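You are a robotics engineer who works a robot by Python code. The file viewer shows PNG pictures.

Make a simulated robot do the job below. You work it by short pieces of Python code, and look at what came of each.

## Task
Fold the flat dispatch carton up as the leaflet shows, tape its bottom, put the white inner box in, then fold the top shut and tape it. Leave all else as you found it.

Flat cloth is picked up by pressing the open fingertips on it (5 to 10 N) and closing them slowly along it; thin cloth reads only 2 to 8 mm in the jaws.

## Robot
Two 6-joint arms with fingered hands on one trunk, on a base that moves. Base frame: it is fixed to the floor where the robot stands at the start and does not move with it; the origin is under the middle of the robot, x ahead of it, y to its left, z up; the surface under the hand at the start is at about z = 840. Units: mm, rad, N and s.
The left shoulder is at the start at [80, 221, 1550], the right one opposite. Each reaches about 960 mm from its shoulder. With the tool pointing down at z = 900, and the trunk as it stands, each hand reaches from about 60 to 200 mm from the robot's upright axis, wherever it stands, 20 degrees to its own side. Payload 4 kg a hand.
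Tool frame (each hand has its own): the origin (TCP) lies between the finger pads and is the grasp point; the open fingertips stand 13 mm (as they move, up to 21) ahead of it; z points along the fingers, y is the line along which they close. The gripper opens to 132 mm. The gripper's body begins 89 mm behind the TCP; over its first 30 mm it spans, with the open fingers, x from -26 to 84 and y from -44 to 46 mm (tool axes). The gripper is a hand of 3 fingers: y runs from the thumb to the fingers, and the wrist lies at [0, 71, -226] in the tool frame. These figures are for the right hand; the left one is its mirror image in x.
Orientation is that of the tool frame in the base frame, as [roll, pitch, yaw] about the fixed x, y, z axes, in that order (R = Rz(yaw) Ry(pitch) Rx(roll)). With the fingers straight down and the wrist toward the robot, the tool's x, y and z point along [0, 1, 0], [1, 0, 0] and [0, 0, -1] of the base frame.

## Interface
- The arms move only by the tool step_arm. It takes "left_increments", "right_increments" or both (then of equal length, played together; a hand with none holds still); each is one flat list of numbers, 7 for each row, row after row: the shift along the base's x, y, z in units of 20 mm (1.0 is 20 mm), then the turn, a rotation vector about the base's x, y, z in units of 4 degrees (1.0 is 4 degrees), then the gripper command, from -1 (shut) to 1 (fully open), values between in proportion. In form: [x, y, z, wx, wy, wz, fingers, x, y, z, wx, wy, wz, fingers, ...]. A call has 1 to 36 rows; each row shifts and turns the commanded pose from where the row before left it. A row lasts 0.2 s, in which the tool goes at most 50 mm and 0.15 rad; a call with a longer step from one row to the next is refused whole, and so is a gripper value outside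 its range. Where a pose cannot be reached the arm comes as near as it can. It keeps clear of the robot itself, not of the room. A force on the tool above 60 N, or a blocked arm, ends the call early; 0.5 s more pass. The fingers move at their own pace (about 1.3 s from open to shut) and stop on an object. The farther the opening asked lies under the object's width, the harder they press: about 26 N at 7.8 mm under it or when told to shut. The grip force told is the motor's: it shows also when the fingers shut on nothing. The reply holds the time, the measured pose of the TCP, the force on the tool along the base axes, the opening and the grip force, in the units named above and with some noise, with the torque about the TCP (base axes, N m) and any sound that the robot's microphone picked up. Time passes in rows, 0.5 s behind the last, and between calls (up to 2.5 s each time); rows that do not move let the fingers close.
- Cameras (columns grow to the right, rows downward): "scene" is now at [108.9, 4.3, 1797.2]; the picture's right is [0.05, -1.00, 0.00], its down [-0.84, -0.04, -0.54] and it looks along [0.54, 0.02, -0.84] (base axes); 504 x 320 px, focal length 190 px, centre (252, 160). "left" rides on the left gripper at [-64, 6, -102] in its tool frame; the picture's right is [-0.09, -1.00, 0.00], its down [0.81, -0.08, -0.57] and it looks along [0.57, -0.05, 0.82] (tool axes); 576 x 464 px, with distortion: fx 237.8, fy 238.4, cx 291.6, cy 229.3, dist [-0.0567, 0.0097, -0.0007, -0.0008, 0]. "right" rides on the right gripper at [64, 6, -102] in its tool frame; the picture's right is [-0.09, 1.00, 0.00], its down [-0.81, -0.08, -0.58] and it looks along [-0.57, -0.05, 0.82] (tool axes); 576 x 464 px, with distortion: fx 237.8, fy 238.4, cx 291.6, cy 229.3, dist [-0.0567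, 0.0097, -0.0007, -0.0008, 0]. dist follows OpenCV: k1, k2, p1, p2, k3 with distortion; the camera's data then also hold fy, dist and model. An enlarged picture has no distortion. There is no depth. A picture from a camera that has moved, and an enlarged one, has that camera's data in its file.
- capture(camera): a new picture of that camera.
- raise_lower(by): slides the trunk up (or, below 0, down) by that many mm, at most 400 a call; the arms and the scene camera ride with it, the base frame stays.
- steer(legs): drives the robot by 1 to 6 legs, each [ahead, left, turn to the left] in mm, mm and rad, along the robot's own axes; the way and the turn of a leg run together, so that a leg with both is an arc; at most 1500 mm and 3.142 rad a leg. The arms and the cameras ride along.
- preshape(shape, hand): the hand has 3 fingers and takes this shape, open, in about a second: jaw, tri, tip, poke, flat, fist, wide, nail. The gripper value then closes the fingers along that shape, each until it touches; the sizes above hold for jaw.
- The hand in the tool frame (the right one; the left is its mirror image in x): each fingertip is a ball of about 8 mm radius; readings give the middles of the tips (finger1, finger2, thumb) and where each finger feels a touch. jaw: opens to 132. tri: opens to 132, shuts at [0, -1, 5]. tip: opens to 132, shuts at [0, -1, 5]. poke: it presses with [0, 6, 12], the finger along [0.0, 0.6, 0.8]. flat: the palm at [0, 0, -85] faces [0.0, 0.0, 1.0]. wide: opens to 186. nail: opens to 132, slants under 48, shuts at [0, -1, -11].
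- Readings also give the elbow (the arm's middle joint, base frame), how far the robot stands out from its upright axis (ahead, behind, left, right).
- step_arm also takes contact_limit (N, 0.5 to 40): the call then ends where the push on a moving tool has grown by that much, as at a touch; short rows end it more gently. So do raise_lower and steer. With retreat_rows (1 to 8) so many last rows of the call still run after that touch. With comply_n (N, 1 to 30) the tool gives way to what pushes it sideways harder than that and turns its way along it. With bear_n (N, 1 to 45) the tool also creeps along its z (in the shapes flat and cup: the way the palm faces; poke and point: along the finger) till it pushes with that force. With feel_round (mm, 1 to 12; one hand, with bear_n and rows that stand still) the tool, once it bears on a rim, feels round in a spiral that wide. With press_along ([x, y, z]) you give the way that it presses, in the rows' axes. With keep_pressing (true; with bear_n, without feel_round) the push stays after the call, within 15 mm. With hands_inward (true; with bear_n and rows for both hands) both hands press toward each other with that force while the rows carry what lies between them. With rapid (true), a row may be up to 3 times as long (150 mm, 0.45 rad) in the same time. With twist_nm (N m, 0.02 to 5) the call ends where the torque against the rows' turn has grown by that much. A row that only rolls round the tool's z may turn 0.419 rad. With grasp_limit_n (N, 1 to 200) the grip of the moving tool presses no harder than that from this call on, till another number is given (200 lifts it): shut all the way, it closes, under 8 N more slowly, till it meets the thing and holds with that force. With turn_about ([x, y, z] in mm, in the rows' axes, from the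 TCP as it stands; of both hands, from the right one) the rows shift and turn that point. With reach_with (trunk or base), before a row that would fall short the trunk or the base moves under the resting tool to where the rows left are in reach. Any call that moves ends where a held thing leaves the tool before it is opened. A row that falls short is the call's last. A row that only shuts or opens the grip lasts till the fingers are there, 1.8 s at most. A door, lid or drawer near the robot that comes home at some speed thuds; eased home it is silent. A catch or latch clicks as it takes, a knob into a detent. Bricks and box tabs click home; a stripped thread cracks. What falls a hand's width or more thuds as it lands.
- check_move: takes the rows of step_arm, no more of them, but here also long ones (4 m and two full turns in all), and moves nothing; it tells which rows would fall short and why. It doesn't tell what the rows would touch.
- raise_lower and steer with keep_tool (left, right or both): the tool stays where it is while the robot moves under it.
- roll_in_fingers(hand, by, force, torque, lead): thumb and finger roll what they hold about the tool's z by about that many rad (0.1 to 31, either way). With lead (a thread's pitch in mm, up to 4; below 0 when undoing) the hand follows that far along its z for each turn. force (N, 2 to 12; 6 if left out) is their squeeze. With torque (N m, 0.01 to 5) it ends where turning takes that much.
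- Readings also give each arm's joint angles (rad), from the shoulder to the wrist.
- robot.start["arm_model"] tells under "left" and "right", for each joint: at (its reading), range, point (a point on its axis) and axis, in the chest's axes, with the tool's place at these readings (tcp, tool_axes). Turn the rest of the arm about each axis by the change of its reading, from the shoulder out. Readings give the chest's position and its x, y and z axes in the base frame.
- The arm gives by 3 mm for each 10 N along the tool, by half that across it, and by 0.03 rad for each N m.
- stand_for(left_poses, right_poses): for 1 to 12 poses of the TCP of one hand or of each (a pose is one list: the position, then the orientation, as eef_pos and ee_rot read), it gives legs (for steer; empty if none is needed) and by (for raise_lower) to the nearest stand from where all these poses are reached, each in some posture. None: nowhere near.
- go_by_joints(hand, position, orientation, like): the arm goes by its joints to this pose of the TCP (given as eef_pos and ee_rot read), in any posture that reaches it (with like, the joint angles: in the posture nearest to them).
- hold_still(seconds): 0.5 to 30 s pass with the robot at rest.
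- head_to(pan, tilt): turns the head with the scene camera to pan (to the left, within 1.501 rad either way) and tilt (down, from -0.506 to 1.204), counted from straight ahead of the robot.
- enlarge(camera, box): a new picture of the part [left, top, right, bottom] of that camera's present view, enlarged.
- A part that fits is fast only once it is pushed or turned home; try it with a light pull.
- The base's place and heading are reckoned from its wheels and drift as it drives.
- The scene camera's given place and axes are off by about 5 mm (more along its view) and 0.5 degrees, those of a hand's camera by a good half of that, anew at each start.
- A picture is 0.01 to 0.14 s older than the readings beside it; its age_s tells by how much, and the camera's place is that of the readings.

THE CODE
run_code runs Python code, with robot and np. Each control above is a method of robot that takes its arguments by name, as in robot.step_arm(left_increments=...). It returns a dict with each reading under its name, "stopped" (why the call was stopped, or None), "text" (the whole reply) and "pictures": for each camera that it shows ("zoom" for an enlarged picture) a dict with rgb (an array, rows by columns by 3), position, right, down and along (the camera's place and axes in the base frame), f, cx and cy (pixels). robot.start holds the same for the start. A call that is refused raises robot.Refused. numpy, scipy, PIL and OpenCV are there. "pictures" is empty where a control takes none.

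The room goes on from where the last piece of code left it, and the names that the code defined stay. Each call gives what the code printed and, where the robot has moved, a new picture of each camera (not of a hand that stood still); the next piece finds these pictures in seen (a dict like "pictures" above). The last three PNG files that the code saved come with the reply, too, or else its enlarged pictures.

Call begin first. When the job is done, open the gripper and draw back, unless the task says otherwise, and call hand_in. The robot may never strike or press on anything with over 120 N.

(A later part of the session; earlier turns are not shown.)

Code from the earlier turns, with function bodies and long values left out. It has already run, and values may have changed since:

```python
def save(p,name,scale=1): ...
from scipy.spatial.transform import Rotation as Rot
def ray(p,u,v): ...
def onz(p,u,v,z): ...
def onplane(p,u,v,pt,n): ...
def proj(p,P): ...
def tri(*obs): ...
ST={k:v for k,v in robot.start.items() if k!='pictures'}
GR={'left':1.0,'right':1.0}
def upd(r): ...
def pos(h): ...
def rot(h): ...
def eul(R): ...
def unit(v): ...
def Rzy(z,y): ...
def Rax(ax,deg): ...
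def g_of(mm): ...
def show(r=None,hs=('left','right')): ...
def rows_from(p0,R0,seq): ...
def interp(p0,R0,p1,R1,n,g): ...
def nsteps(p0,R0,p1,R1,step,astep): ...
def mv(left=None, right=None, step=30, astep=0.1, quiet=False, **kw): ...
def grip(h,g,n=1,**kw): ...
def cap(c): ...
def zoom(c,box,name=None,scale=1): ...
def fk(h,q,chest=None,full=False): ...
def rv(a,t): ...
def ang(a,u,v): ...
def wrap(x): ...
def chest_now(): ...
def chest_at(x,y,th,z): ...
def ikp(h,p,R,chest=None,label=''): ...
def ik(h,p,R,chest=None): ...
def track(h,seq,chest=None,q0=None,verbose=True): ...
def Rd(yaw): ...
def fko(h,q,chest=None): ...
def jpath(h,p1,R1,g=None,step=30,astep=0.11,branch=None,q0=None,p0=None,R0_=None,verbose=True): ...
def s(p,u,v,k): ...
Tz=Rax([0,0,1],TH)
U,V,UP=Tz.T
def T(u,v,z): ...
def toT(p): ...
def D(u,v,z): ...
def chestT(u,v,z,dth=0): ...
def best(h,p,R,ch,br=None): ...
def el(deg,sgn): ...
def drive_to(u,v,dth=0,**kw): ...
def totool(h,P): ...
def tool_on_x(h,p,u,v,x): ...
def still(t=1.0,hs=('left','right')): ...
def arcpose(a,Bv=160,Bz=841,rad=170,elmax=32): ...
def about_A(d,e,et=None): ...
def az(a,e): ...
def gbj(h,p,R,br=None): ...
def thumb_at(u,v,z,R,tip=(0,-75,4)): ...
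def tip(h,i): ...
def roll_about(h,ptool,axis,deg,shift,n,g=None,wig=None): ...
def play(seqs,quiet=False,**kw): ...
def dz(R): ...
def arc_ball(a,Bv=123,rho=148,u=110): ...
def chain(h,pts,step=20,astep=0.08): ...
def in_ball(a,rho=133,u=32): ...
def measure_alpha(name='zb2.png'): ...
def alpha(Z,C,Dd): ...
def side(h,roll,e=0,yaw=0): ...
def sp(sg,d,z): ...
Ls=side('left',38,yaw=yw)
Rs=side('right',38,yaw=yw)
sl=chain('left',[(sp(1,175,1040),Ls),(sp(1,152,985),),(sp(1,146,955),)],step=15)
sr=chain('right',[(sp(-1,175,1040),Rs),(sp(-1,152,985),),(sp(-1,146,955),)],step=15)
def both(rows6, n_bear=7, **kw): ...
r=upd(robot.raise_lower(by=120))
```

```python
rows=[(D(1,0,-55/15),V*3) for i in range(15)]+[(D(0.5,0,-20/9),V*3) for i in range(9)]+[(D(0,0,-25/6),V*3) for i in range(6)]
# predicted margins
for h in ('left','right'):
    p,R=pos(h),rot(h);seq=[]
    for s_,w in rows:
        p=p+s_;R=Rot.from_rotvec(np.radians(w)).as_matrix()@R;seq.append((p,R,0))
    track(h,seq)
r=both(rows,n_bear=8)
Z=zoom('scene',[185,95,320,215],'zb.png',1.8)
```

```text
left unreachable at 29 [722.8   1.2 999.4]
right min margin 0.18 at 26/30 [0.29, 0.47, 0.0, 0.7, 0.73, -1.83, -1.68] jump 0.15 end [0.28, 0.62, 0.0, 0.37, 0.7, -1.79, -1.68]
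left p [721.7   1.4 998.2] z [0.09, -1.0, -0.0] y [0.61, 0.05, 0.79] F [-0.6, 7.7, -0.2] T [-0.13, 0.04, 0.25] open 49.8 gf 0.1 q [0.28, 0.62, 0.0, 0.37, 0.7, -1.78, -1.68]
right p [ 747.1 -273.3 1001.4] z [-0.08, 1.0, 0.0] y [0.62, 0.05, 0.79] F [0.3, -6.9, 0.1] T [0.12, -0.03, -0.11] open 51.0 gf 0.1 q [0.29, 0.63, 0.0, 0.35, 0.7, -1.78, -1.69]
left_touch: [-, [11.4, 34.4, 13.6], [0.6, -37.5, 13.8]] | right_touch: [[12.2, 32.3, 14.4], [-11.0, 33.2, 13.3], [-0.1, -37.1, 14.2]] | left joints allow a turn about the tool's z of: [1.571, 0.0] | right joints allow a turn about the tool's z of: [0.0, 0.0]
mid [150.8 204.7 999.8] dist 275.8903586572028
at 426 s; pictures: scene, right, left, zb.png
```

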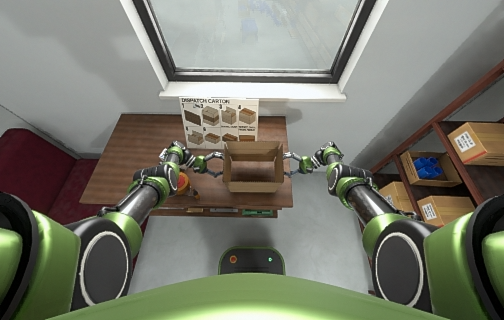

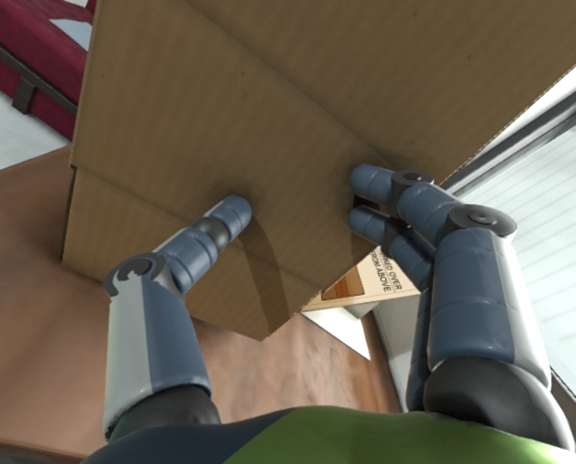

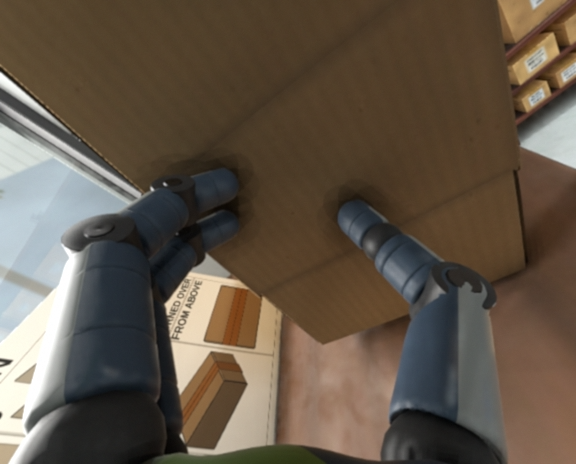

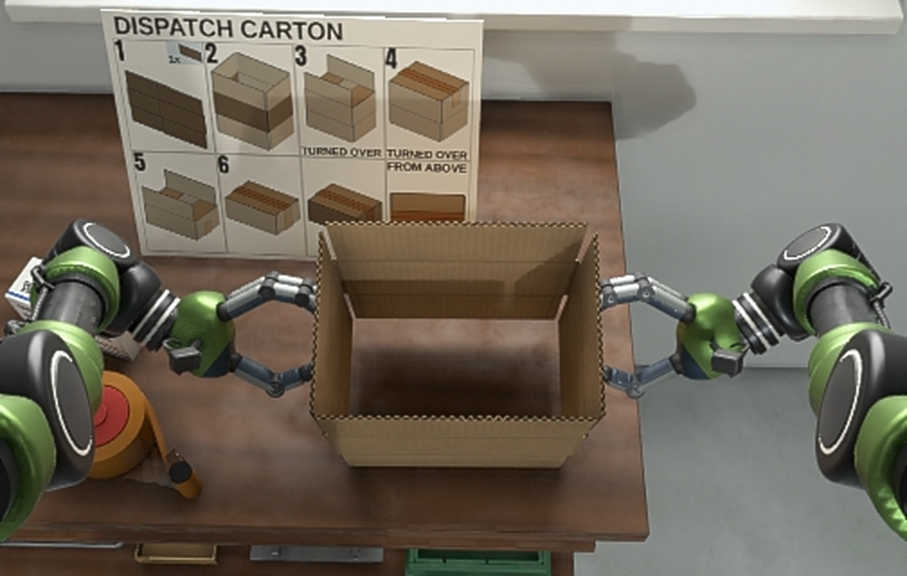

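```python
r=drive_to(-380,140)
r=upd(robot.raise_lower(by=-32,contact_limit=2.5));show(r)
print(toT(pos('left')),toT(pos('right')))
still()
```

```text
left p [726.3 -63.7 997.3] z [0.09, -1.0, -0.0] y [0.61, 0.05, 0.79] F [-0.1, 8.6, -0.9] T [-0.17, 0.02, 0.11] open 51.3 gf 0.0 q [0.28, 0.62, 0.0, 0.36, 0.7, -1.78, -1.68]
right p [ 751.3 -339.1 1001. ] z [-0.08, 1.0, 0.01] y [0.62, 0.05, 0.79] F [1.3, -9.3, 0.4] T [0.09, 0.03, -0.09] open 47.9 gf 0.0 q [0.29, 0.62, 0.0, 0.38, 0.7, -1.79, -1.68]
left_touch: [[-11.2, 33.6, 14.4], [12.2, 33.6, 14.7], [2.4, -36.6, 14.4]] | right_touch: [[12.3, 33.2, 15.2], [-11.3, 32.8, 15.0], [0.3, -36.4, 14.2]]
[208.7, -242.8, 0.093]
STOPPED: the force on the tool changed by as much as was asked; the commanded pose is now the measured one
left p [727.9 -63.8 985. ] z [0.09, -1.0, 0.0] y [0.62, 0.05, 0.79] F [0.6, 0.0, 0.3] T [0.01, -0.02, 0.01] open 49.4 gf 0.1 q [0.28, 0.62, 0.0, 0.36, 0.7, -1.78, -1.68]
right p [ 752.7 -339.3  987.2] z [-0.08, 1.0, 0.01] y [0.62, 0.05, 0.78] F [-0.5, 0.8, -0.5] T [-0.01, -0.03, -0.01] open 42.4 gf 6.7 q [0.29, 0.62, 0.0, 0.37, 0.7, -1.8, -1.68]
stopped: the force on the tool changed by as much as was asked; the commanded pose is now the measured one
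[150.6 277.1 985. ] [151.3   0.5 987.2]
mean F (table axes) {'left': [-0.12, 0.13, -0.06], 'right': [-0.08, -0.16, -0.24]} {'left': [150.9, 277.5, 985.1], 'right': [151.5, 0.1, 987.2]}
at 433 s; pictures: scene, right, left
```

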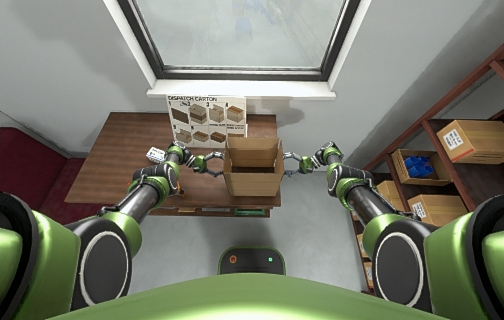

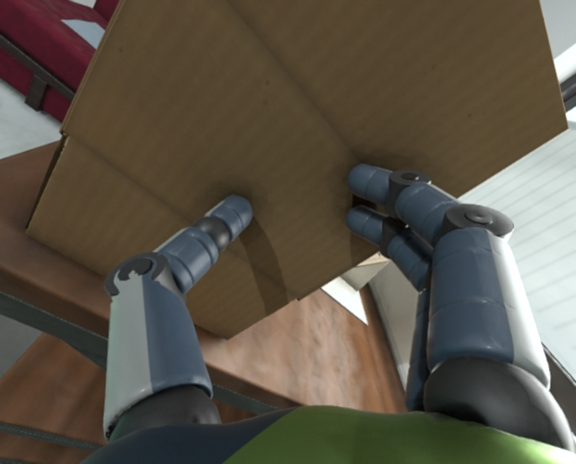

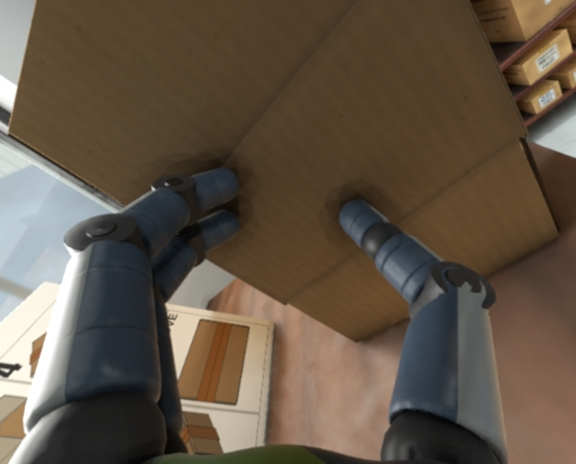

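```python
r=mv(left=(pos('left')+D(-5,30,8),None,g_of(50)),right=(pos('right')+D(-5,-30,8),None,g_of(50)),step=8,quiet=True)
Z=zoom('scene',[205,115,305,210],'zb.png',1.8)
print(ST['chest position'])
for e in (45,55):
  for ro in (0,20,40):
    out=[]
    for h,sg in (('left',1),('right',-1)):
        R=side(h,0,e=e); R=R@Rax([0,0,1],-sg*ro) if ro else R
        out.append((np.round(R[:,1]@Tz,2).tolist(),[[round(m,2)*int(np.sign(q[5])) if m>0 else 0 for m,q in ik(h,T(125,138+sg*d,zz),R)] for d,zz in ((150,1095),(100,1090),(60,1005))]))
    print(e,ro,out)
```

```text
[212.9, -245.1, 1545.3]
45 0 [([-1.0, 0.0, 0.0], [[0.5, 0], [0.42, -0.05], [0.44, 0]]), ([-1.0, 0.0, -0.0], [[0.51, 0], [0.44, -0.04], [0.45, 0]])]
45 20 [([-0.94, -0.24, 0.24], [[-0.35, 0.25], [-0.46, 0.17], [-0.45, 0.14]]), ([-0.94, 0.24, 0.24], [[-0.34, 0.26], [-0.44, 0.18], [-0.43, 0.15]])]
45 40 [([-0.77, -0.45, 0.45], [[-0.47, 0.04], [-0.52, 0], [-0.78, 0]]), ([-0.77, 0.45, 0.45], [[-0.47, 0.05], [-0.52, 0], [-0.78, 0]])]
55 0 [([-1.0, 0.0, 0.0], [[0.3, 0], [0.21, -0.1], [0.19, -0.08]]), ([-1.0, 0.0, -0.0], [[0.31, 0], [0.23, -0.09], [0.2, -0.06]])]
55 20 [([-0.94, -0.28, 0.2], [[-0.38, 0.05], [-0.49, 0], [-0.54, 0]]), ([-0.94, 0.28, 0.2], [[-0.36, 0.06], [-0.47, 0], [-0.52, 0]])]
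55 40 [([-0.77, -0.53, 0.37], [[-0.43, 0], [-0.46, 0], [-0.71, 0]]), ([-0.77, 0.53, 0.37], [[-0.43, 0], [-0.46, 0], [-0.71, 0]])]
at 435 s; pictures: scene, right, left, zb.png
```

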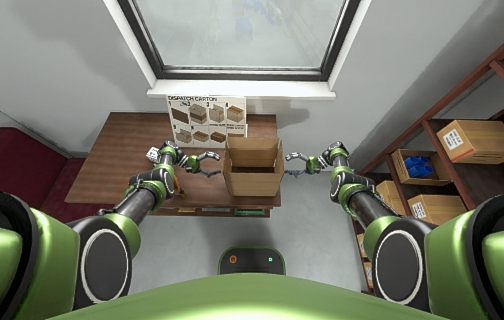

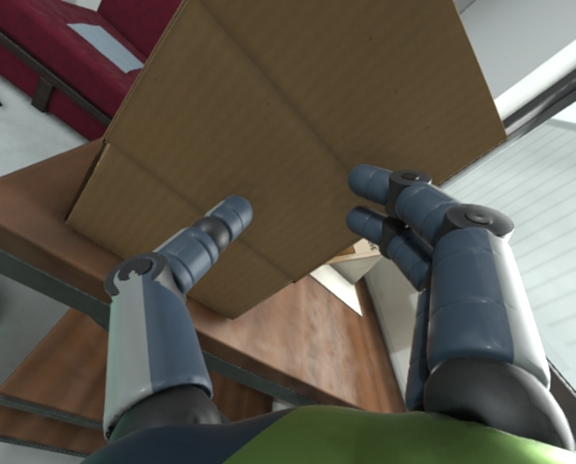

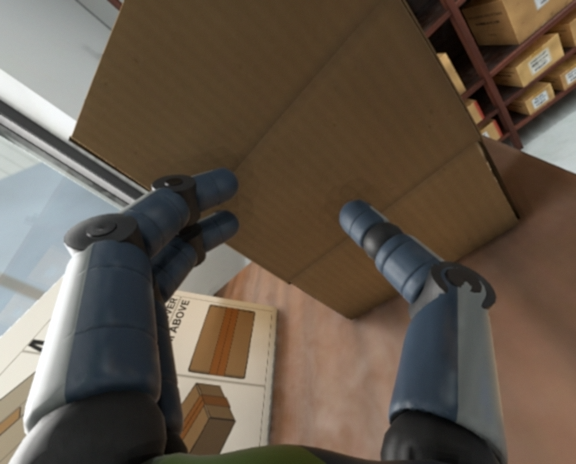

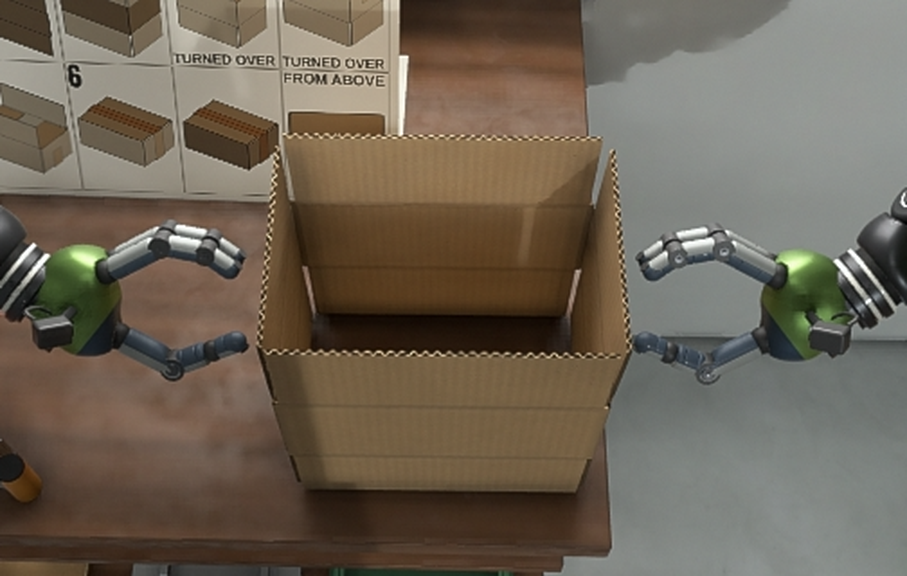

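```python
k=1.8
b1=onz(Z,306/k,490/k,840);b2=onz(Z,577/k,492/k,840);print('near bottom',toT(b1),toT(b2))
nn=np.cross(unit(b2-b1),UP)
for n,uv in dict(c1=(302,457),c2=(582,459),c3=(277,403),c4=(607,406),t1=(267,353),t2=(626,356)).items(): print(n,toT(onplane(Z,uv[0]/k,uv[1]/k,b1,nn)))
for n,uv,z in (('farL',(283,135),1112),('farR',(602,139),1112),('nearL',(267,353),1112),('nearR',(626,356),1112),('sLn',(259,346),1108),('sLf',(276,146),1108),('sRn',(630,348),1108),('sRf',(612,150),1108),('tcorner',(611,541),840),('farbotL',(318,313),840),('farbotR',(570,316),840),('roller',(10,467),898)): print(n,toT(onz(Z,uv[0]/k,uv[1]/k,z)))
```

```text
near bottom [ 47.  252.1 840. ] [ 45.4  19.7 840. ]
c1 [ 47.  247.5 919.7]
c2 [ 45.4  24.2 919.8]
c3 [  47.   254.5 1028.2]
c4 [  45.4   18.2 1027. ]
t1 [  47.   251.1 1110.6]
t2 [  45.4   16.6 1109.9]
farL [ 222.   252.2 1112. ]
farR [ 218.6   20.2 1112. ]
nearL [  46.3  250.9 1112. ]
nearR [  44.4   16.9 1112. ]
sLn [  53.3  257.2 1108. ]
sLf [ 215.   257.3 1108. ]
sRn [  52.1   13.1 1108. ]
sRf [ 211.7   13.  1108. ]
tcorner [  2.7  -6.3 840. ]
farbotL [218.4 250.7 840. ]
farbotR [215.4  16.  840. ]
roller [ 46.3 487.4 898. ]
at 435 s; pictures: none, as the robot has not moved
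```

```python
def foldR(h,e=48,ro=20):
    sg=1 if h=='left' else -1
    return side(h,0,e=e)@Rax([0,0,1],-sg*ro)
TIPS=np.array([[-12.3,2.3,3.5],[12.3,2.3,3.5],[0,2,1]])
def fold_tcp(hinge,inw,beta,R,rho=62,off=12.5,tips=TIPS):
    b=np.radians(beta);a=inw*np.sin(b)+UP*np.cos(b);n=-inw*np.cos(b)+UP*np.sin(b)
    tp=tips@R.T;d=tp@n;w=np.exp(-(d-d.min())/3);w/=w.sum()
    return hinge+a*(rho-w@(tp@a))+n*(off-d.min())
HL=T(135,135+120,1024);HR=T(135,135-120,1024)
RL,RR=foldR('left'),foldR('right')
sl=jpath('left',fold_tcp(HL,-V,0,RL)+V*45+UP*10,RL,g=-1,branch=-1)
sr=jpath('right',fold_tcp(HR,V,0,RR)-V*45+UP*10,RR,g=-1,branch=-1)
for s_ in (sl,sr): print(np.array([np.r_[toT(x[0])] for x in s_])[::2].T)
```

```text
left n 22 margin 0.28 q1 [0.25, 0.04, 0.0, 1.95, 0.52, -1.41, -2.72] tcp range [708.2 -35.1 993.9] [ 726.7  -18.5 1090.6] tips range [632.2 -67.6 913. ] [ 785.8    1.  1100.1]
right n 22 margin 0.25 q1 [0.29, 0.05, 0.0, 1.94, 0.53, -1.42, -2.75] tcp range [ 741.2 -395.   997.8] [ 755.8 -369.5 1090.6] tips range [ 659.9 -400.8  918.1] [ 820.9 -346.1 1100.1]
[[ 146.   149.3  151.3  152.1  152.   151.1  149.6  147.5  144.9  141.6  137.5]
 [ 306.4  306.7  307.1  307.7  308.5  309.7  311.2  313.2  315.7  318.7  322.2]
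 [ 994.2  994.1  995.7  998.8 1003.6 1010.3 1018.9 1029.9 1043.4 1059.8 1079.5]]
[[ 147.   149.8  151.2  151.5  151.   149.8  148.1  146.   143.6  140.6  137.1]
 [ -29.4  -30.3  -31.3  -32.4  -33.8  -35.5  -37.7  -40.5  -43.7  -47.5  -51.7]
 [ 997.8  998.6 1000.7 1004.2 1009.  1015.4 1023.6 1033.8 1046.4 1061.7 1080.1]]
at 435 s; pictures: none, as the robot has not moved
```

```python
r=play({'left':sl,'right':sr},quiet=True)
r=mv(left=(fold_tcp(HL,-V,0,RL)+V*6,RL),right=(fold_tcp(HR,V,0,RR)-V*6,RR),step=8,quiet=True)
still(1.5);print(ST['left_opening'],ST['right_opening'])
def fold2(b0,b1,db=2.5,**kw):
    bs=np.arange(b0,b1+0.01*np.sign(b1-b0),db*np.sign(b1-b0))
    return play({'left':[(fold_tcp(HL,-V,b,RL),RL,-1) for b in bs],'right':[(fold_tcp(HR,V,b,RR),RR,-1) for b in bs]},quiet=True,**kw)
for b0,b1 in ((0,10),(12.5,20),(22.5,35)):
    fold2(b0,b1);still(0.7)
Z=zoom('scene',[205,115,305,210],'zb.png',1.8)
```

```text
mean F (table axes) {'left': [0.12, 0.18, 0.01], 'right': [-0.24, 0.15, -0.01]} {'left': [136.6, 285.2, 1080.3], 'right': [135.6, -15.2, 1081.8]}
0.0 0.0
mean F (table axes) {'left': [-0.43, 2.51, -0.54], 'right': [-0.08, -2.35, -0.51]} {'left': [136.1, 269.9, 1084.1], 'right': [135.9, 0.9, 1082.3]}
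mean F (table axes) {'left': [0.03, 4.64, -0.06], 'right': [0.16, -4.28, -0.48]} {'left': [132.7, 255.8, 1080.2], 'right': [134.9, 13.2, 1080.3]}
mean F (table axes) {'left': [-0.72, 4.18, 0.51], 'right': [0.2, -4.04, 0.64]} {'left': [135.5, 239.9, 1080.5], 'right': [134.0, 30.1, 1082.0]}
at 450 s; pictures: scene, right, left, zb.png
```

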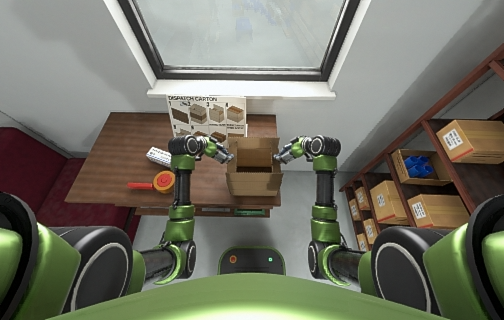

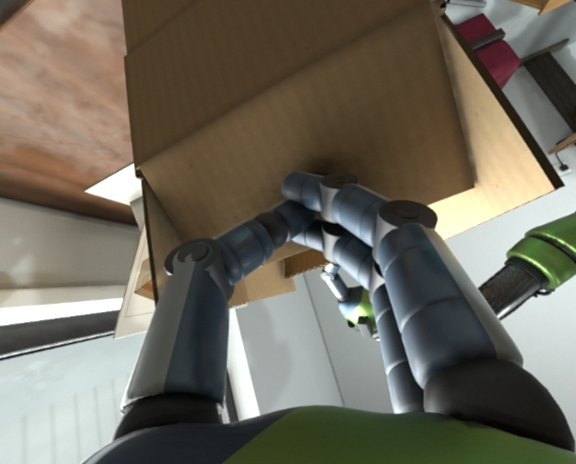

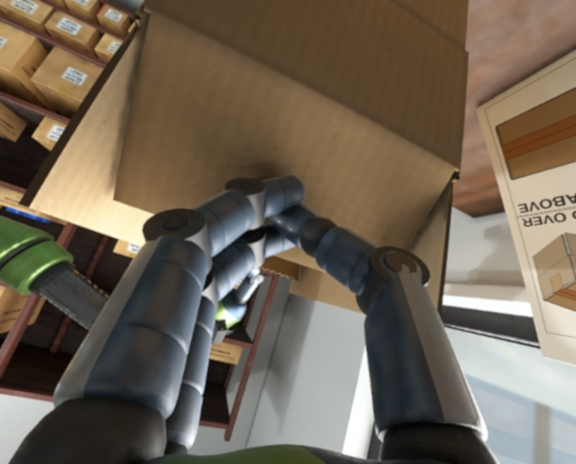

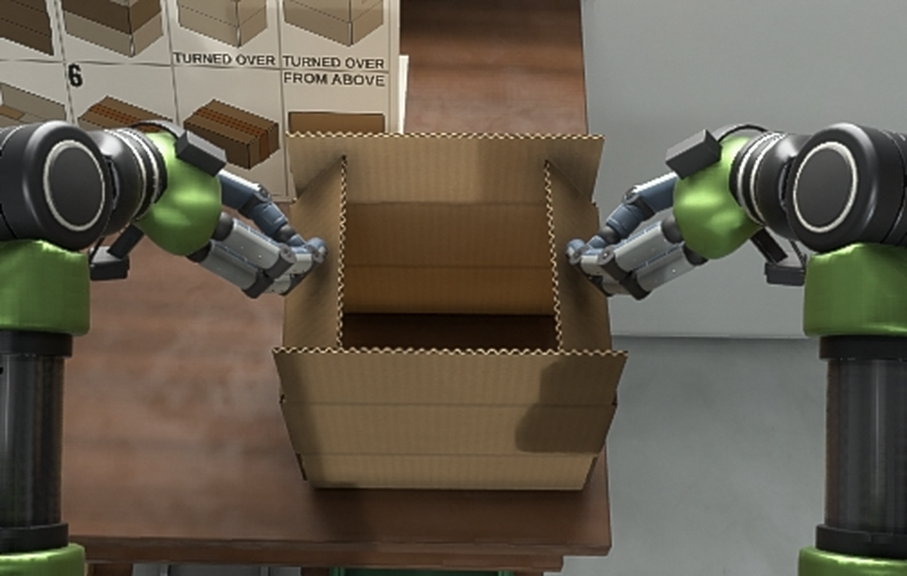

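```python
for b0,b1 in ((37.5,65),(67.5,90),(92.5,110)):
    r=fold2(b0,b1,contact_limit=10);still(0.7)
    if r['stopped']:break
Z=zoom('scene',[205,115,305,210],'zb.png',1.8)
if not r['stopped']:
    still(2)
    fold2(106,70,db=4);still(1)
    Z=zoom('scene',[205,115,305,210],'zb2.png',1.8)
```

```text
mean F (table axes) {'left': [-0.13, 3.03, 2.79], 'right': [-0.4, -3.33, 3.21]} {'left': [134.7, 199.7, 1069.0], 'right': [135.6, 70.3, 1069.5]}
mean F (table axes) {'left': [0.35, 1.43, 2.89], 'right': [-0.1, -1.07, 3.07]} {'left': [135.9, 185.4, 1047.4], 'right': [133.9, 83.4, 1047.6]}
mean F (table axes) {'left': [-0.43, 0.57, 3.29], 'right': [0.8, 0.27, 2.53]} {'left': [134.3, 187.7, 1024.3], 'right': [135.4, 83.5, 1024.3]}
mean F (table axes) {'left': [-0.3, 0.2, 2.49], 'right': [0.91, 0.43, 2.5]} {'left': [136.2, 187.4, 1025.5], 'right': [135.9, 82.5, 1022.9]}
mean F (table axes) {'left': [0.19, 0.06, -0.15], 'right': [0.14, -0.01, 0.18]} {'left': [133.3, 196.4, 1063.3], 'right': [133.9, 72.9, 1063.4]}
at 465 s; pictures: scene, right, left, zb.png, zb2.png
```

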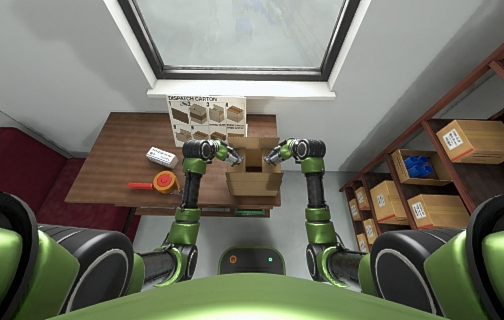

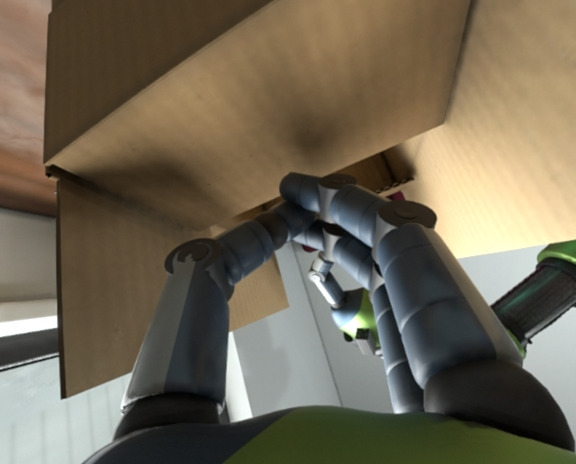

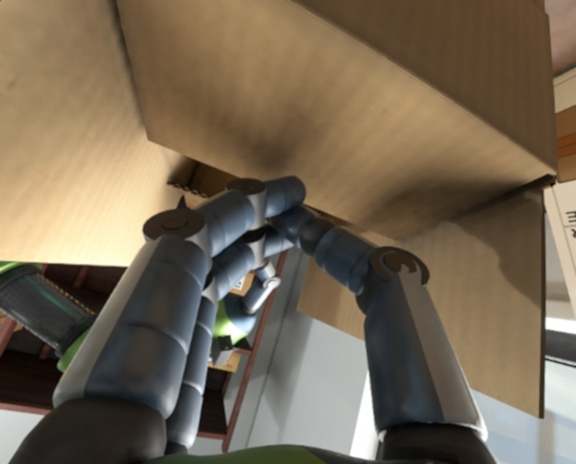

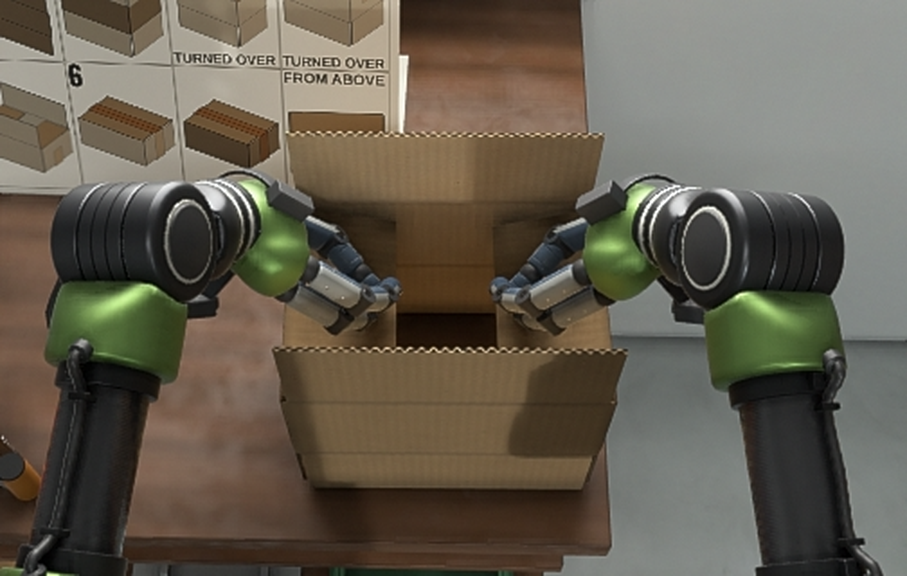

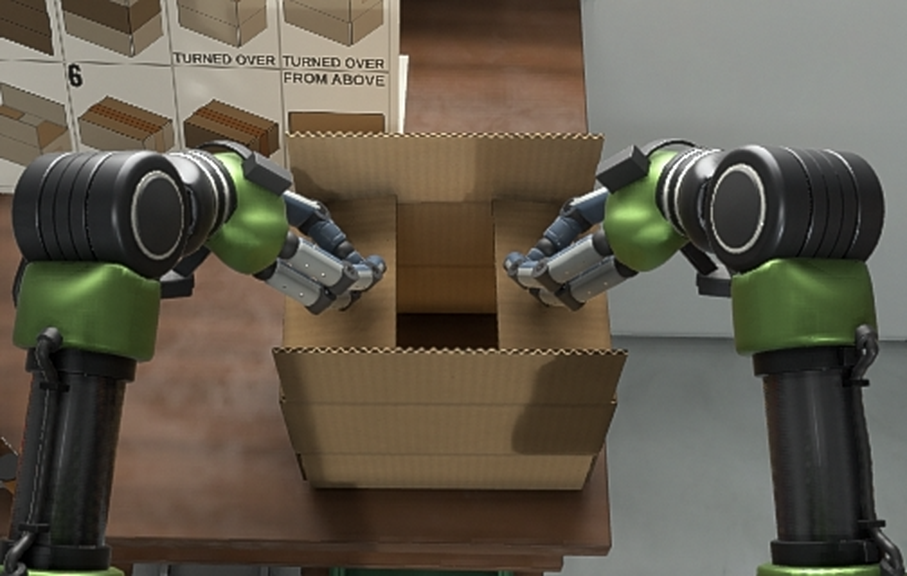

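```python
fold2(80,115,db=3.5);still(1.5);fold2(110,70,db=5)
r=mv(left=(T(135,300,1130),),right=(T(135,-30,1130),),step=15,quiet=True)
Z=zoom('scene',[205,115,305,210],'zb2.png',1.8)
C0=np.array([132,135.]);C1=np.array([150,125.])
def yawpath(h,R,rel,deg,n=18):
    out=[]
    for i in range(n+1):
        t=i/n;Ry=Rax(UP,deg*t) if i else np.eye(3);c=C0+(C1-C0)*t
        out.append((T(*c,0)+Ry@D(*rel),Ry@R,-1))
    return out
res=[]
for h,sg in (('right',-1),('left',1)):
  for fu in (85,-85):
    for vv_ in (0,70):
      for e in (30,50,70,90):
        for ys in (1,-1):
          R=Rzy(el(e,-sg),U*ys)
          for bu,zc in ((-380,1545),(-450,1500),(-450,1580)):
            ch=chestT(bu,140,zc)
            for br in (1,-1):
              seq=yawpath(h,R,(fu,sg*vv_,1085),sg*90,6)
              s=[best(h,p,R_,ch,br) for p,R_,g in seq]
              jump=max(np.abs(a[1]-b[1]).max() for a,b in zip(s,s[1:]))
              if jump<0.8: res.append((round(min(x[0] for x in s),2),h,fu,vv_,e,ys,bu,zc,br,round(jump,2)))
res.sort(reverse=True)
for x in res[:14]:print(x)
print([x for x in res if x[-2]==-1][:8])
```

```text
mean F (table axes) {'left': [0.15, -0.27, 2.06], 'right': [-0.19, -0.21, 2.26]} {'left': [134.2, 189.3, 1020.0], 'right': [135.2, 82.9, 1022.4]}
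(0.26, 'left', -85, 0, 30, -1, -450, 1500, -1, np.float64(0.65))
(0.25, 'right', -85, 0, 50, -1, -450, 1580, -1, np.float64(0.49))
(0.25, 'left', 85, 0, 50, -1, -450, 1500, -1, np.float64(0.32))
(0.24, 'right', 85, 0, 50, -1, -380, 1545, -1, np.float64(0.34))
(0.24, 'right', 85, 0, 50, -1, -450, 1500, -1, np.float64(0.31))
(0.24, 'right', -85, 0, 30, -1, -450, 1500, -1, np.float64(0.64))
(0.24, 'left', -85, 0, 50, -1, -450, 1580, -1, np.float64(0.49))
(0.23, 'left', 85, 0, 50, -1, -380, 1545, -1, np.float64(0.35))
(0.2, 'right', 85, 0, 70, -1, -450, 1580, -1, np.float64(0.29))
(0.17, 'left', 85, 0, 70, -1, -450, 1580, -1, np.float64(0.3))
(0.14, 'left', 85, 70, 50, -1, -450, 1500, -1, np.float64(0.34))
(0.14, 'left', 85, 0, 50, -1, -450, 1580, -1, np.float64(0.4))
(0.13, 'right', -85, 0, 50, -1, -450, 1500, -1, np.float64(0.39))
(0.13, 'left', 85, 0, 30, -1, -450, 1500, -1, np.float64(0.5))
[(0.26, 'left', -85, 0, 30, -1, -450, 1500, -1, np.float64(0.65)), (0.25, 'right', -85, 0, 50, -1, -450, 1580, -1, np.float64(0.49)), (0.25, 'left', 85, 0, 50, -1, -450, 1500, -1, np.float64(0.32)), (0.24, 'right', 85, 0, 50, -1, -380, 1545, -1, np.float64(0.34)), (0.24, 'right', 85, 0, 50, -1, -450, 1500, -1, np.float64(0.31)), (0.24, 'right', -85, 0, 30, -1, -450, 1500, -1, np.float64(0.64)), (0.24, 'left', -85, 0, 50, -1, -450, 1580, -1, np.float64(0.49)), (0.23, 'left', 85, 0, 50, -1, -380, 1545, -1, np.float64(0.35))]
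at 474 s; pictures: scene, right, left, zb2.png
```

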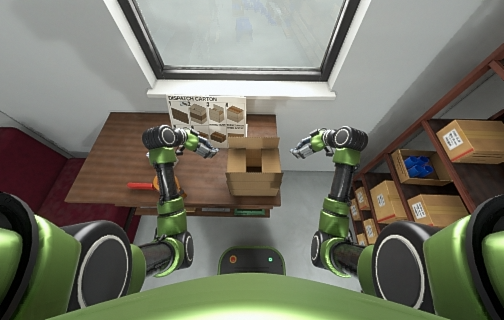

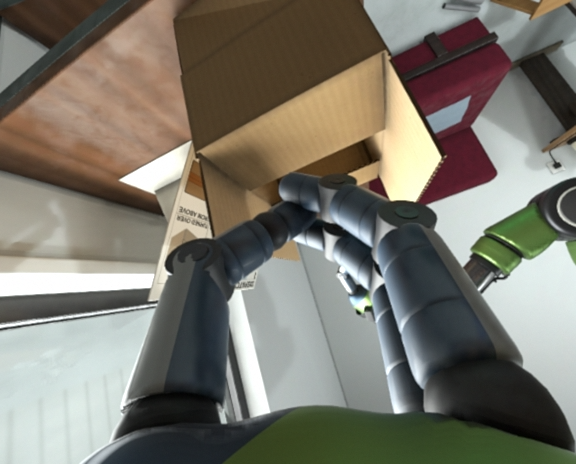

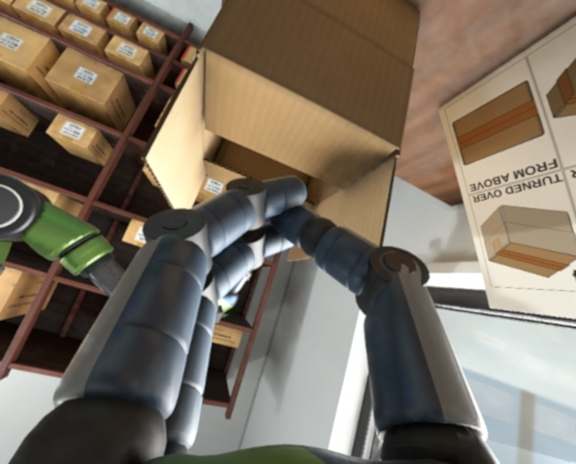

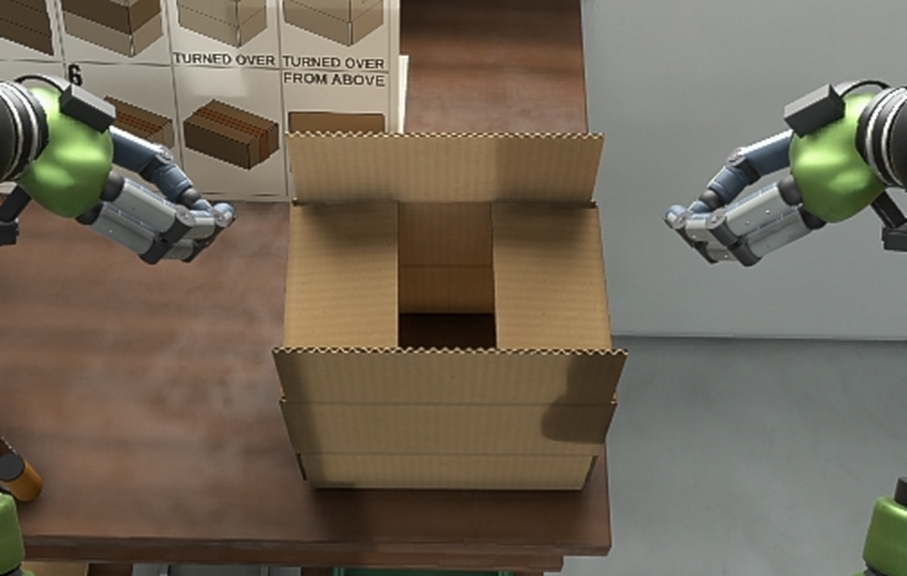

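```python
print(toT(onz(Z,289/1.8,133/1.8,1112)),toT(onz(Z,604/1.8,135/1.8,1112)),toT(onz(Z,273/1.8,350/1.8,1112)),toT(onz(Z,627/1.8,353/1.8,1112)))
Rg=Rzy(el(60,1),-U)
r=mv(left=(T(80,380,1130),),quiet=True)
seq=chain('right',[(T(220,60,1160),Rg,g_of(45)),(T(220,110,1135),),(T(220,131,1090),)],step=12,astep=0.06)
track('right',seq)
r=play({'right':seq},contact_limit=3)
```

```text
[ 223.2  247.9 1112. ] [ 221.6   18.3 1112. ] [  47.7  247.1 1112. ] [  45.7   15.9 1112. ]
right min margin 0.19 at 10/21 [-0.06, 0.3, 0.0, 1.86, 0.36, -1.39, -2.81] jump 0.03 end [-0.21, 0.25, 0.0, 1.71, 0.26, -1.16, -2.74]
right p [ 808.4 -200.2 1090.5] z [-0.04, 0.5, -0.87] y [-1.0, -0.08, -0.0] F [-0.7, -0.8, 0.7] T [-0.02, 0.04, -0.01] open 44.7 gf 0.2 q [-0.22, 0.25, 0.0, 1.72, 0.25, -1.15, -2.73]
right joints allow a turn about the tool's z of: [1.571, -0.175]
at 485 s; pictures: scene, right, left
```

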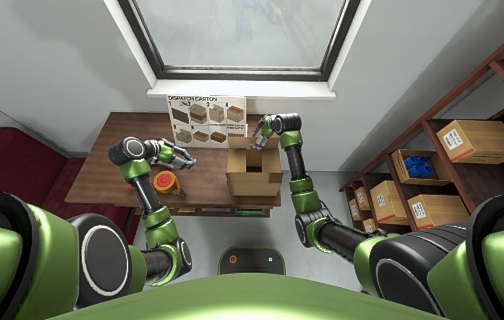

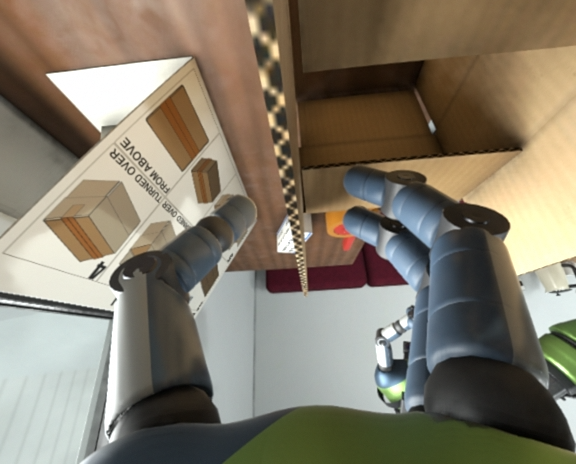

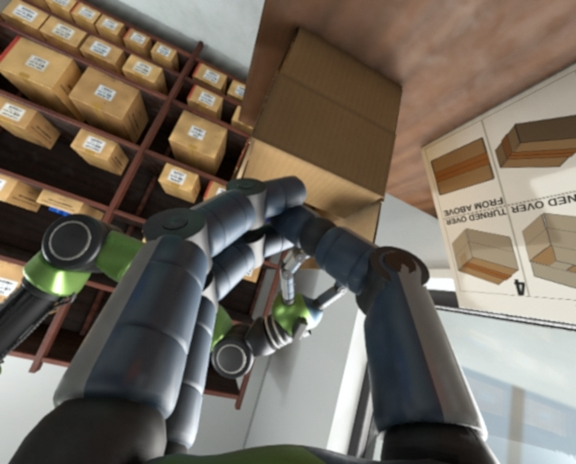

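```python
r=grip('right',-1.0,grasp_limit_n=15)
C0=np.array([134.5,132.5]);C1=np.array([150,128.])
rel=toT(pos('right'))-np.r_[C0,0]+np.array([0,0,1.5])
seq=yawpath('right',rot('right'),rel,-90,30)[1:]
track('right',seq)
r=play({'right':seq},contact_limit=6)
Z=zoom('scene',[205,105,305,210],'zb2.png',1.8)
```

```text
right p [ 808.2 -200.3 1090.2] z [-0.04, 0.5, -0.87] y [-1.0, -0.08, 0.0] F [0.7, 0.1, -0.2] T [-0.03, 0.02, 0.02] open 0.4 gf 14.7 q [-0.22, 0.25, 0.0, 1.72, 0.25, -1.16, -2.73]
left_mean force: [0.06, -0.11, 0.0] | right_mean force: [-0.06, -0.11, 0.11] | right_touch: [[12.2, 2.6, 5.2], [-11.6, 2.1, 4.8], [-0.2, -1.9, 2.5]] | right joints allow a turn about the tool's z of: [1.571, -0.175]
right min margin 0.15 at 29/30 [-0.51, 0.08, 0.0, 1.94, -0.89, -1.85, -1.2] jump 0.06 end [-0.51, 0.08, 0.0, 1.94, -0.89, -1.85, -1.2]
right p [ 749.7 -298.3 1091.8] z [0.49, 0.05, -0.87] y [-0.09, 1.0, 0.0] F [-0.1, 0.0, 0.3] T [0.02, 0.01, 0.0] open 0.7 gf 15.0 q [-0.51, 0.07, 0.0, 1.95, -0.88, -1.84, -1.2]
right_touch: [[11.1, 0.9, 4.7], [-11.6, 1.8, 5.5], [0.2, -2.5, 2.9]] | right joints allow a turn about the tool's z of: [0.175, -1.745]
at 495 s; pictures: scene, right, zb2.png
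```

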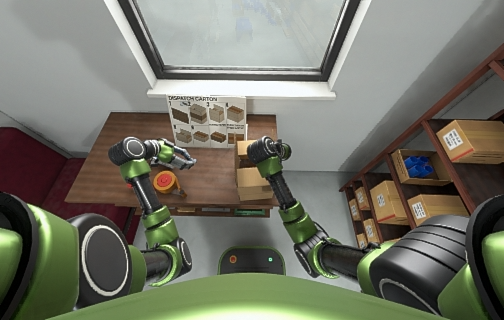

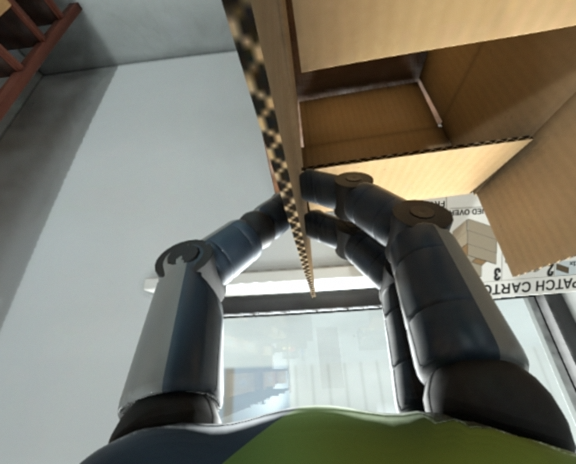

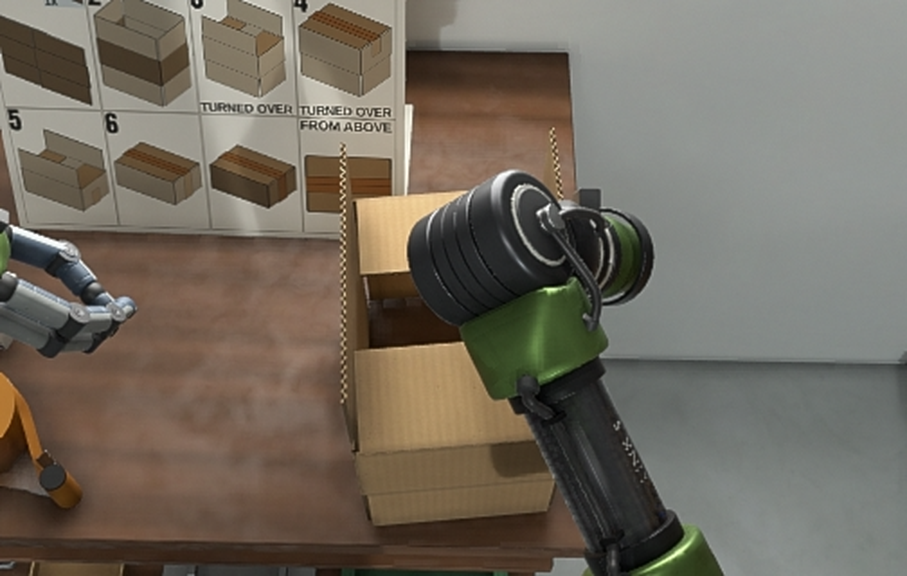

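```python
r=grip('right',g_of(35))
seq=chain('right',[(pos('right')-rot('right')[:,2]*45,),],step=10)
track('right',seq);r=play({'right':seq},quiet=True)
sr=jpath('right',T(135,-40,1150),RR,g=-1,branch=-1)
print(np.array([np.r_[toT(x[0])] for x in sr])[::2].T)
```

```text
right p [ 749.9 -298.7 1091.3] z [0.49, 0.05, -0.87] y [-0.09, 1.0, 0.0] F [0.2, 0.5, 0.2] T [0.0, -0.01, 0.03] open 34.9 gf 0.1 q [-0.51, 0.07, 0.0, 1.94, -0.88, -1.84, -1.2]
left_mean force: [0.11, -0.1, 0.15] | right_mean force: [-0.13, -0.36, -0.04] | right joints allow a turn about the tool's z of: [0.175, -1.745]
right min margin 0.06 at 4/5 [-0.53, 0.07, 0.0, 2.07, -0.92, -1.94, -1.29] jump 0.03 end [-0.53, 0.07, 0.0, 2.07, -0.92, -1.94, -1.29]
right n 18 margin 0.36 q1 [0.25, 0.1, 0.0, 2.05, 0.51, -1.56, -2.64] tcp range [ 725.2 -381.1 1103.6] [ 740.  -300.3 1150. ] tips range [ 657.7 -386.8 1065.9] [ 819.7 -216.  1159.6]
[[ 129.6  128.9  127.7  126.5  125.9  126.2  127.6  129.9  133.1]
 [  41.6   39.2   35.8   30.7   23.4   13.7    1.5  -13.3  -30.5]
 [1124.1 1112.  1105.3 1103.6 1105.9 1111.7 1120.1 1130.6 1143.1]]
at 498 s; pictures: scene, right
```

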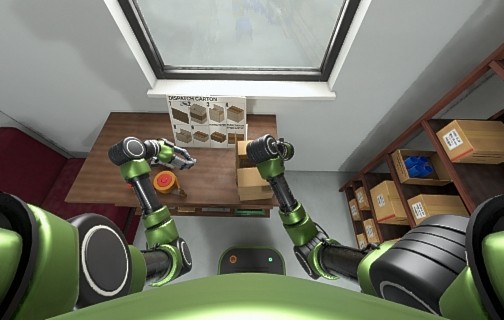

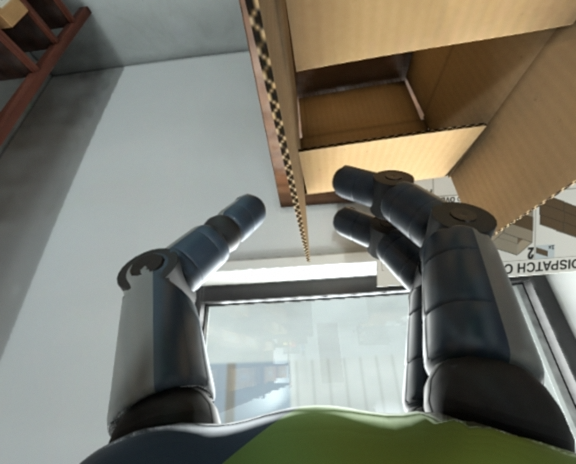

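```python
upd(robot.raise_lower(by=35))
seq=chain('right',[(T(160,-80,1165),Rax(V,-12)@rot('right'))],step=15);track('right',seq);r=play({'right':seq},quiet=True)
sr=jpath('right',T(150,-70,1140),RR,g=-1,branch=-1)
print(np.array([np.r_[toT(x[0])] for x in sr])[::2].T)
r=play({'right':sr},quiet=True)
Z=zoom('scene',[205,105,305,210],'zb2.png',1.8)
```

```text
right min margin 0.10 at 0/9 [-0.51, 0.05, 0.0, 2.09, -0.92, -1.91, -1.29] jump 0.05 end [-0.22, -0.1, 0.0, 2.17, -0.83, -1.54, -1.29]
right n 15 margin 0.25 q1 [0.31, 0.12, 0.0, 1.9, 0.54, -1.46, -2.75] tcp range [ 750.7 -416.6 1112.6] [ 765.9 -390.1 1152.4] tips range [ 676.2 -497.9 1076.1] [ 837.3 -319.5 1149.6]
[[ 157.8  154.7  151.   147.6  145.3  144.8  146.3  150. ]
 [ -77.7  -67.1  -58.1  -52.1  -49.9  -52.2  -58.9  -70. ]
 [1152.4 1131.1 1118.3 1112.9 1113.6 1119.1 1128.2 1140. ]]
at 505 s; pictures: scene, right, left, zb2.png
```

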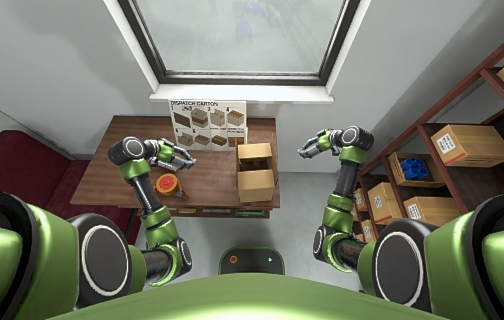

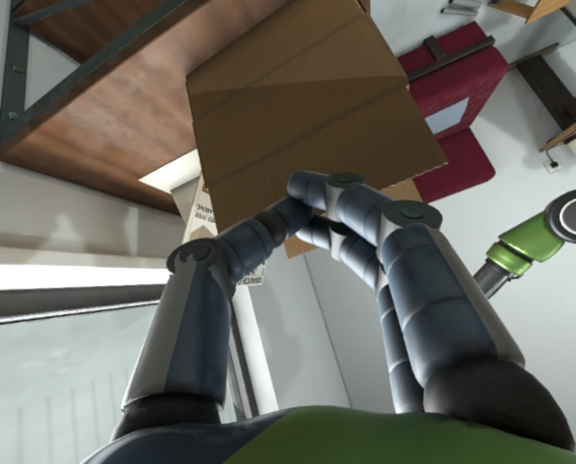

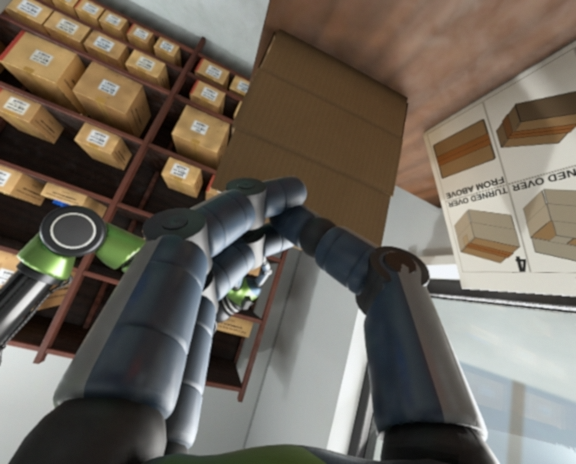

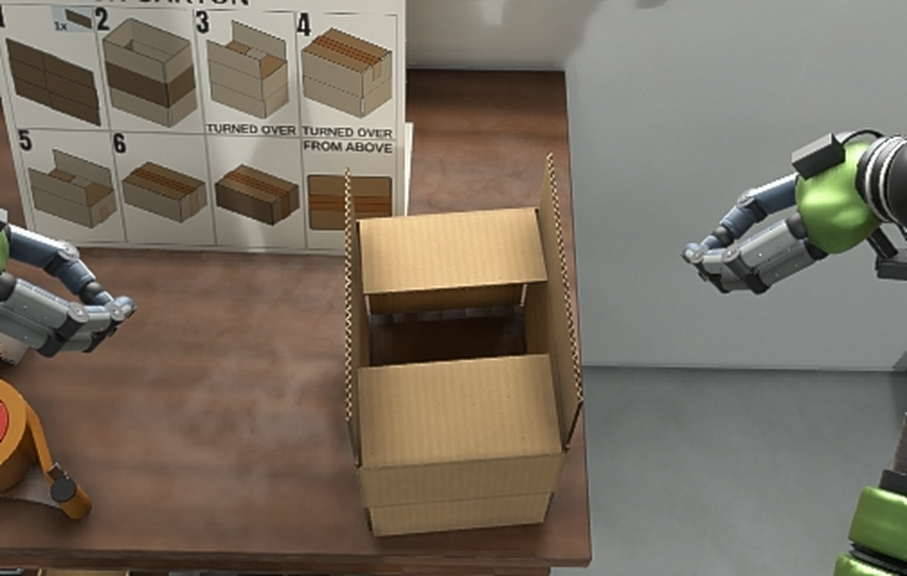

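```python
k=1.8
def pts(Z,k,d):
    o={n:toT(onz(Z,uv[0]/k,uv[1]/k,z)) for n,(uv,z) in d.items()}
    for n,p in o.items(): print(n,p)
    return o
def azi(a,b): d=b-a;return np.degrees(np.arctan2(d[1],d[0]))
o=pts(Z,k,dict(Ln=((348,420),1112),Lf=((347,168),1112),Rn=((580,403),1112),Rf=((550,153),1112),sNL=((362,468),1028),sNR=((562,453),1028),sFL=((360,220),1028),sFR=((536,208),1028),bL=((374,535),844),bR=((543,521),844),tc=((591,558),840),te=((10,549),840),leaf=((408,253),840)))
print(azi(o['Ln'],o['Lf']),azi(o['Rn'],o['Rf']),azi(o['sNR'],o['sNL'])-90,azi(o['sFR'],o['sFL'])-90)
```

```text
Ln [  24.1  206.9 1112. ]
Lf [ 255.5  217.8 1112. ]
Rn [  37.9   34.6 1112. ]
Rf [ 271.6   44.6 1112. ]
sNL [  18.3  201.7 1028. ]
sNR [  31.3   39.7 1028. ]
sFL [ 259.4  212.4 1028. ]
sFR [ 272.9   49.6 1028. ]
bL [ 19.7 201.8 844. ]
bR [ 33.6  38.7 844. ]
tc [ -1.3  -5.7 840. ]
te [  6.9 550.3 840. ]
leaf [342.8 174.  840. ]
2.695290246434295 2.449435151846701 4.586456557905137 4.762234138137501
at 505 s; pictures: none, as the robot has not moved
```

```python
def boxaxes(yaw): return az(yaw,0),az(yaw+90,0)
ba,bv_=boxaxes(2.6);BC=T(146,126,0)
HL=BC+bv_*84+UP*1028;HR=BC-bv_*84+UP*1028
RL=Rax(UP,2.6)@foldR('left');RR=Rax(UP,2.6)@foldR('right')
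def rho_l(b): return float(np.interp(b,[0,40,90],[66,66,49]))
def foldL(b0,b1,db=2.5,**kw):
    bs=np.arange(b0,b1+0.01*np.sign(b1-b0),db*np.sign(b1-b0))
    return play({'left':[(fold_tcp(HL,-bv_,b,RL,rho_l(b)),RL,-1) for b in bs],'right':[(fold_tcp(HR,bv_,b,RR,rho_l(b)),RR,-1) for b in bs]},quiet=True,**kw)
sl=chain('left',[(fold_tcp(HL,-bv_,0,RL,66)+bv_*30,RL,-1)],step=15);sr=chain('right',[(fold_tcp(HR,bv_,0,RR,66)-bv_*30,RR,-1)],step=15)
track('left',sl);track('right',sr)
r=play({'left':sl,'right':sr},quiet=True,grasp_limit_n=200)
r=mv(left=(fold_tcp(HL,-bv_,0,RL,66)+bv_*5,RL),right=(fold_tcp(HR,bv_,0,RR,66)-bv_*5,RR),step=6,quiet=True)
for b0,b1 in ((0,10),(12.5,20),(22.5,40)):
    foldL(b0,b1);still(0.7)
Z=zoom('scene',[205,105,305,210],'zb2.png',1.8)
```

```text
left min margin 0.22 at 0/11 [0.41, 0.0, 0.0, 2.1, 0.59, -1.57, -2.78] jump 0.04 end [0.08, -0.01, 0.0, 1.89, 0.41, -1.23, -2.59]
right min margin 0.25 at 4/5 [0.17, 0.07, 0.0, 1.81, 0.51, -1.29, -2.75] jump 0.03 end [0.17, 0.07, 0.0, 1.81, 0.51, -1.29, -2.75]
mean F (table axes) {'left': [0.01, 4.03, -0.25], 'right': [0.09, -4.04, -0.45]} {'left': [143.4, 224.8, 1089.7], 'right': [152.2, 29.7, 1089.7]}
mean F (table axes) {'left': [-0.24, 5.56, -0.74], 'right': [0.57, -5.74, -0.06]} {'left': [141.5, 211.9, 1089.0], 'right': [149.1, 40.6, 1091.7]}
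mean F (table axes) {'left': [-0.61, 5.15, 1.28], 'right': [1.24, -5.54, 1.75]} {'left': [143.5, 182.1, 1087.5], 'right': [148.9, 66.5, 1085.5]}
at 516 s; pictures: scene, right, left, zb2.png
```

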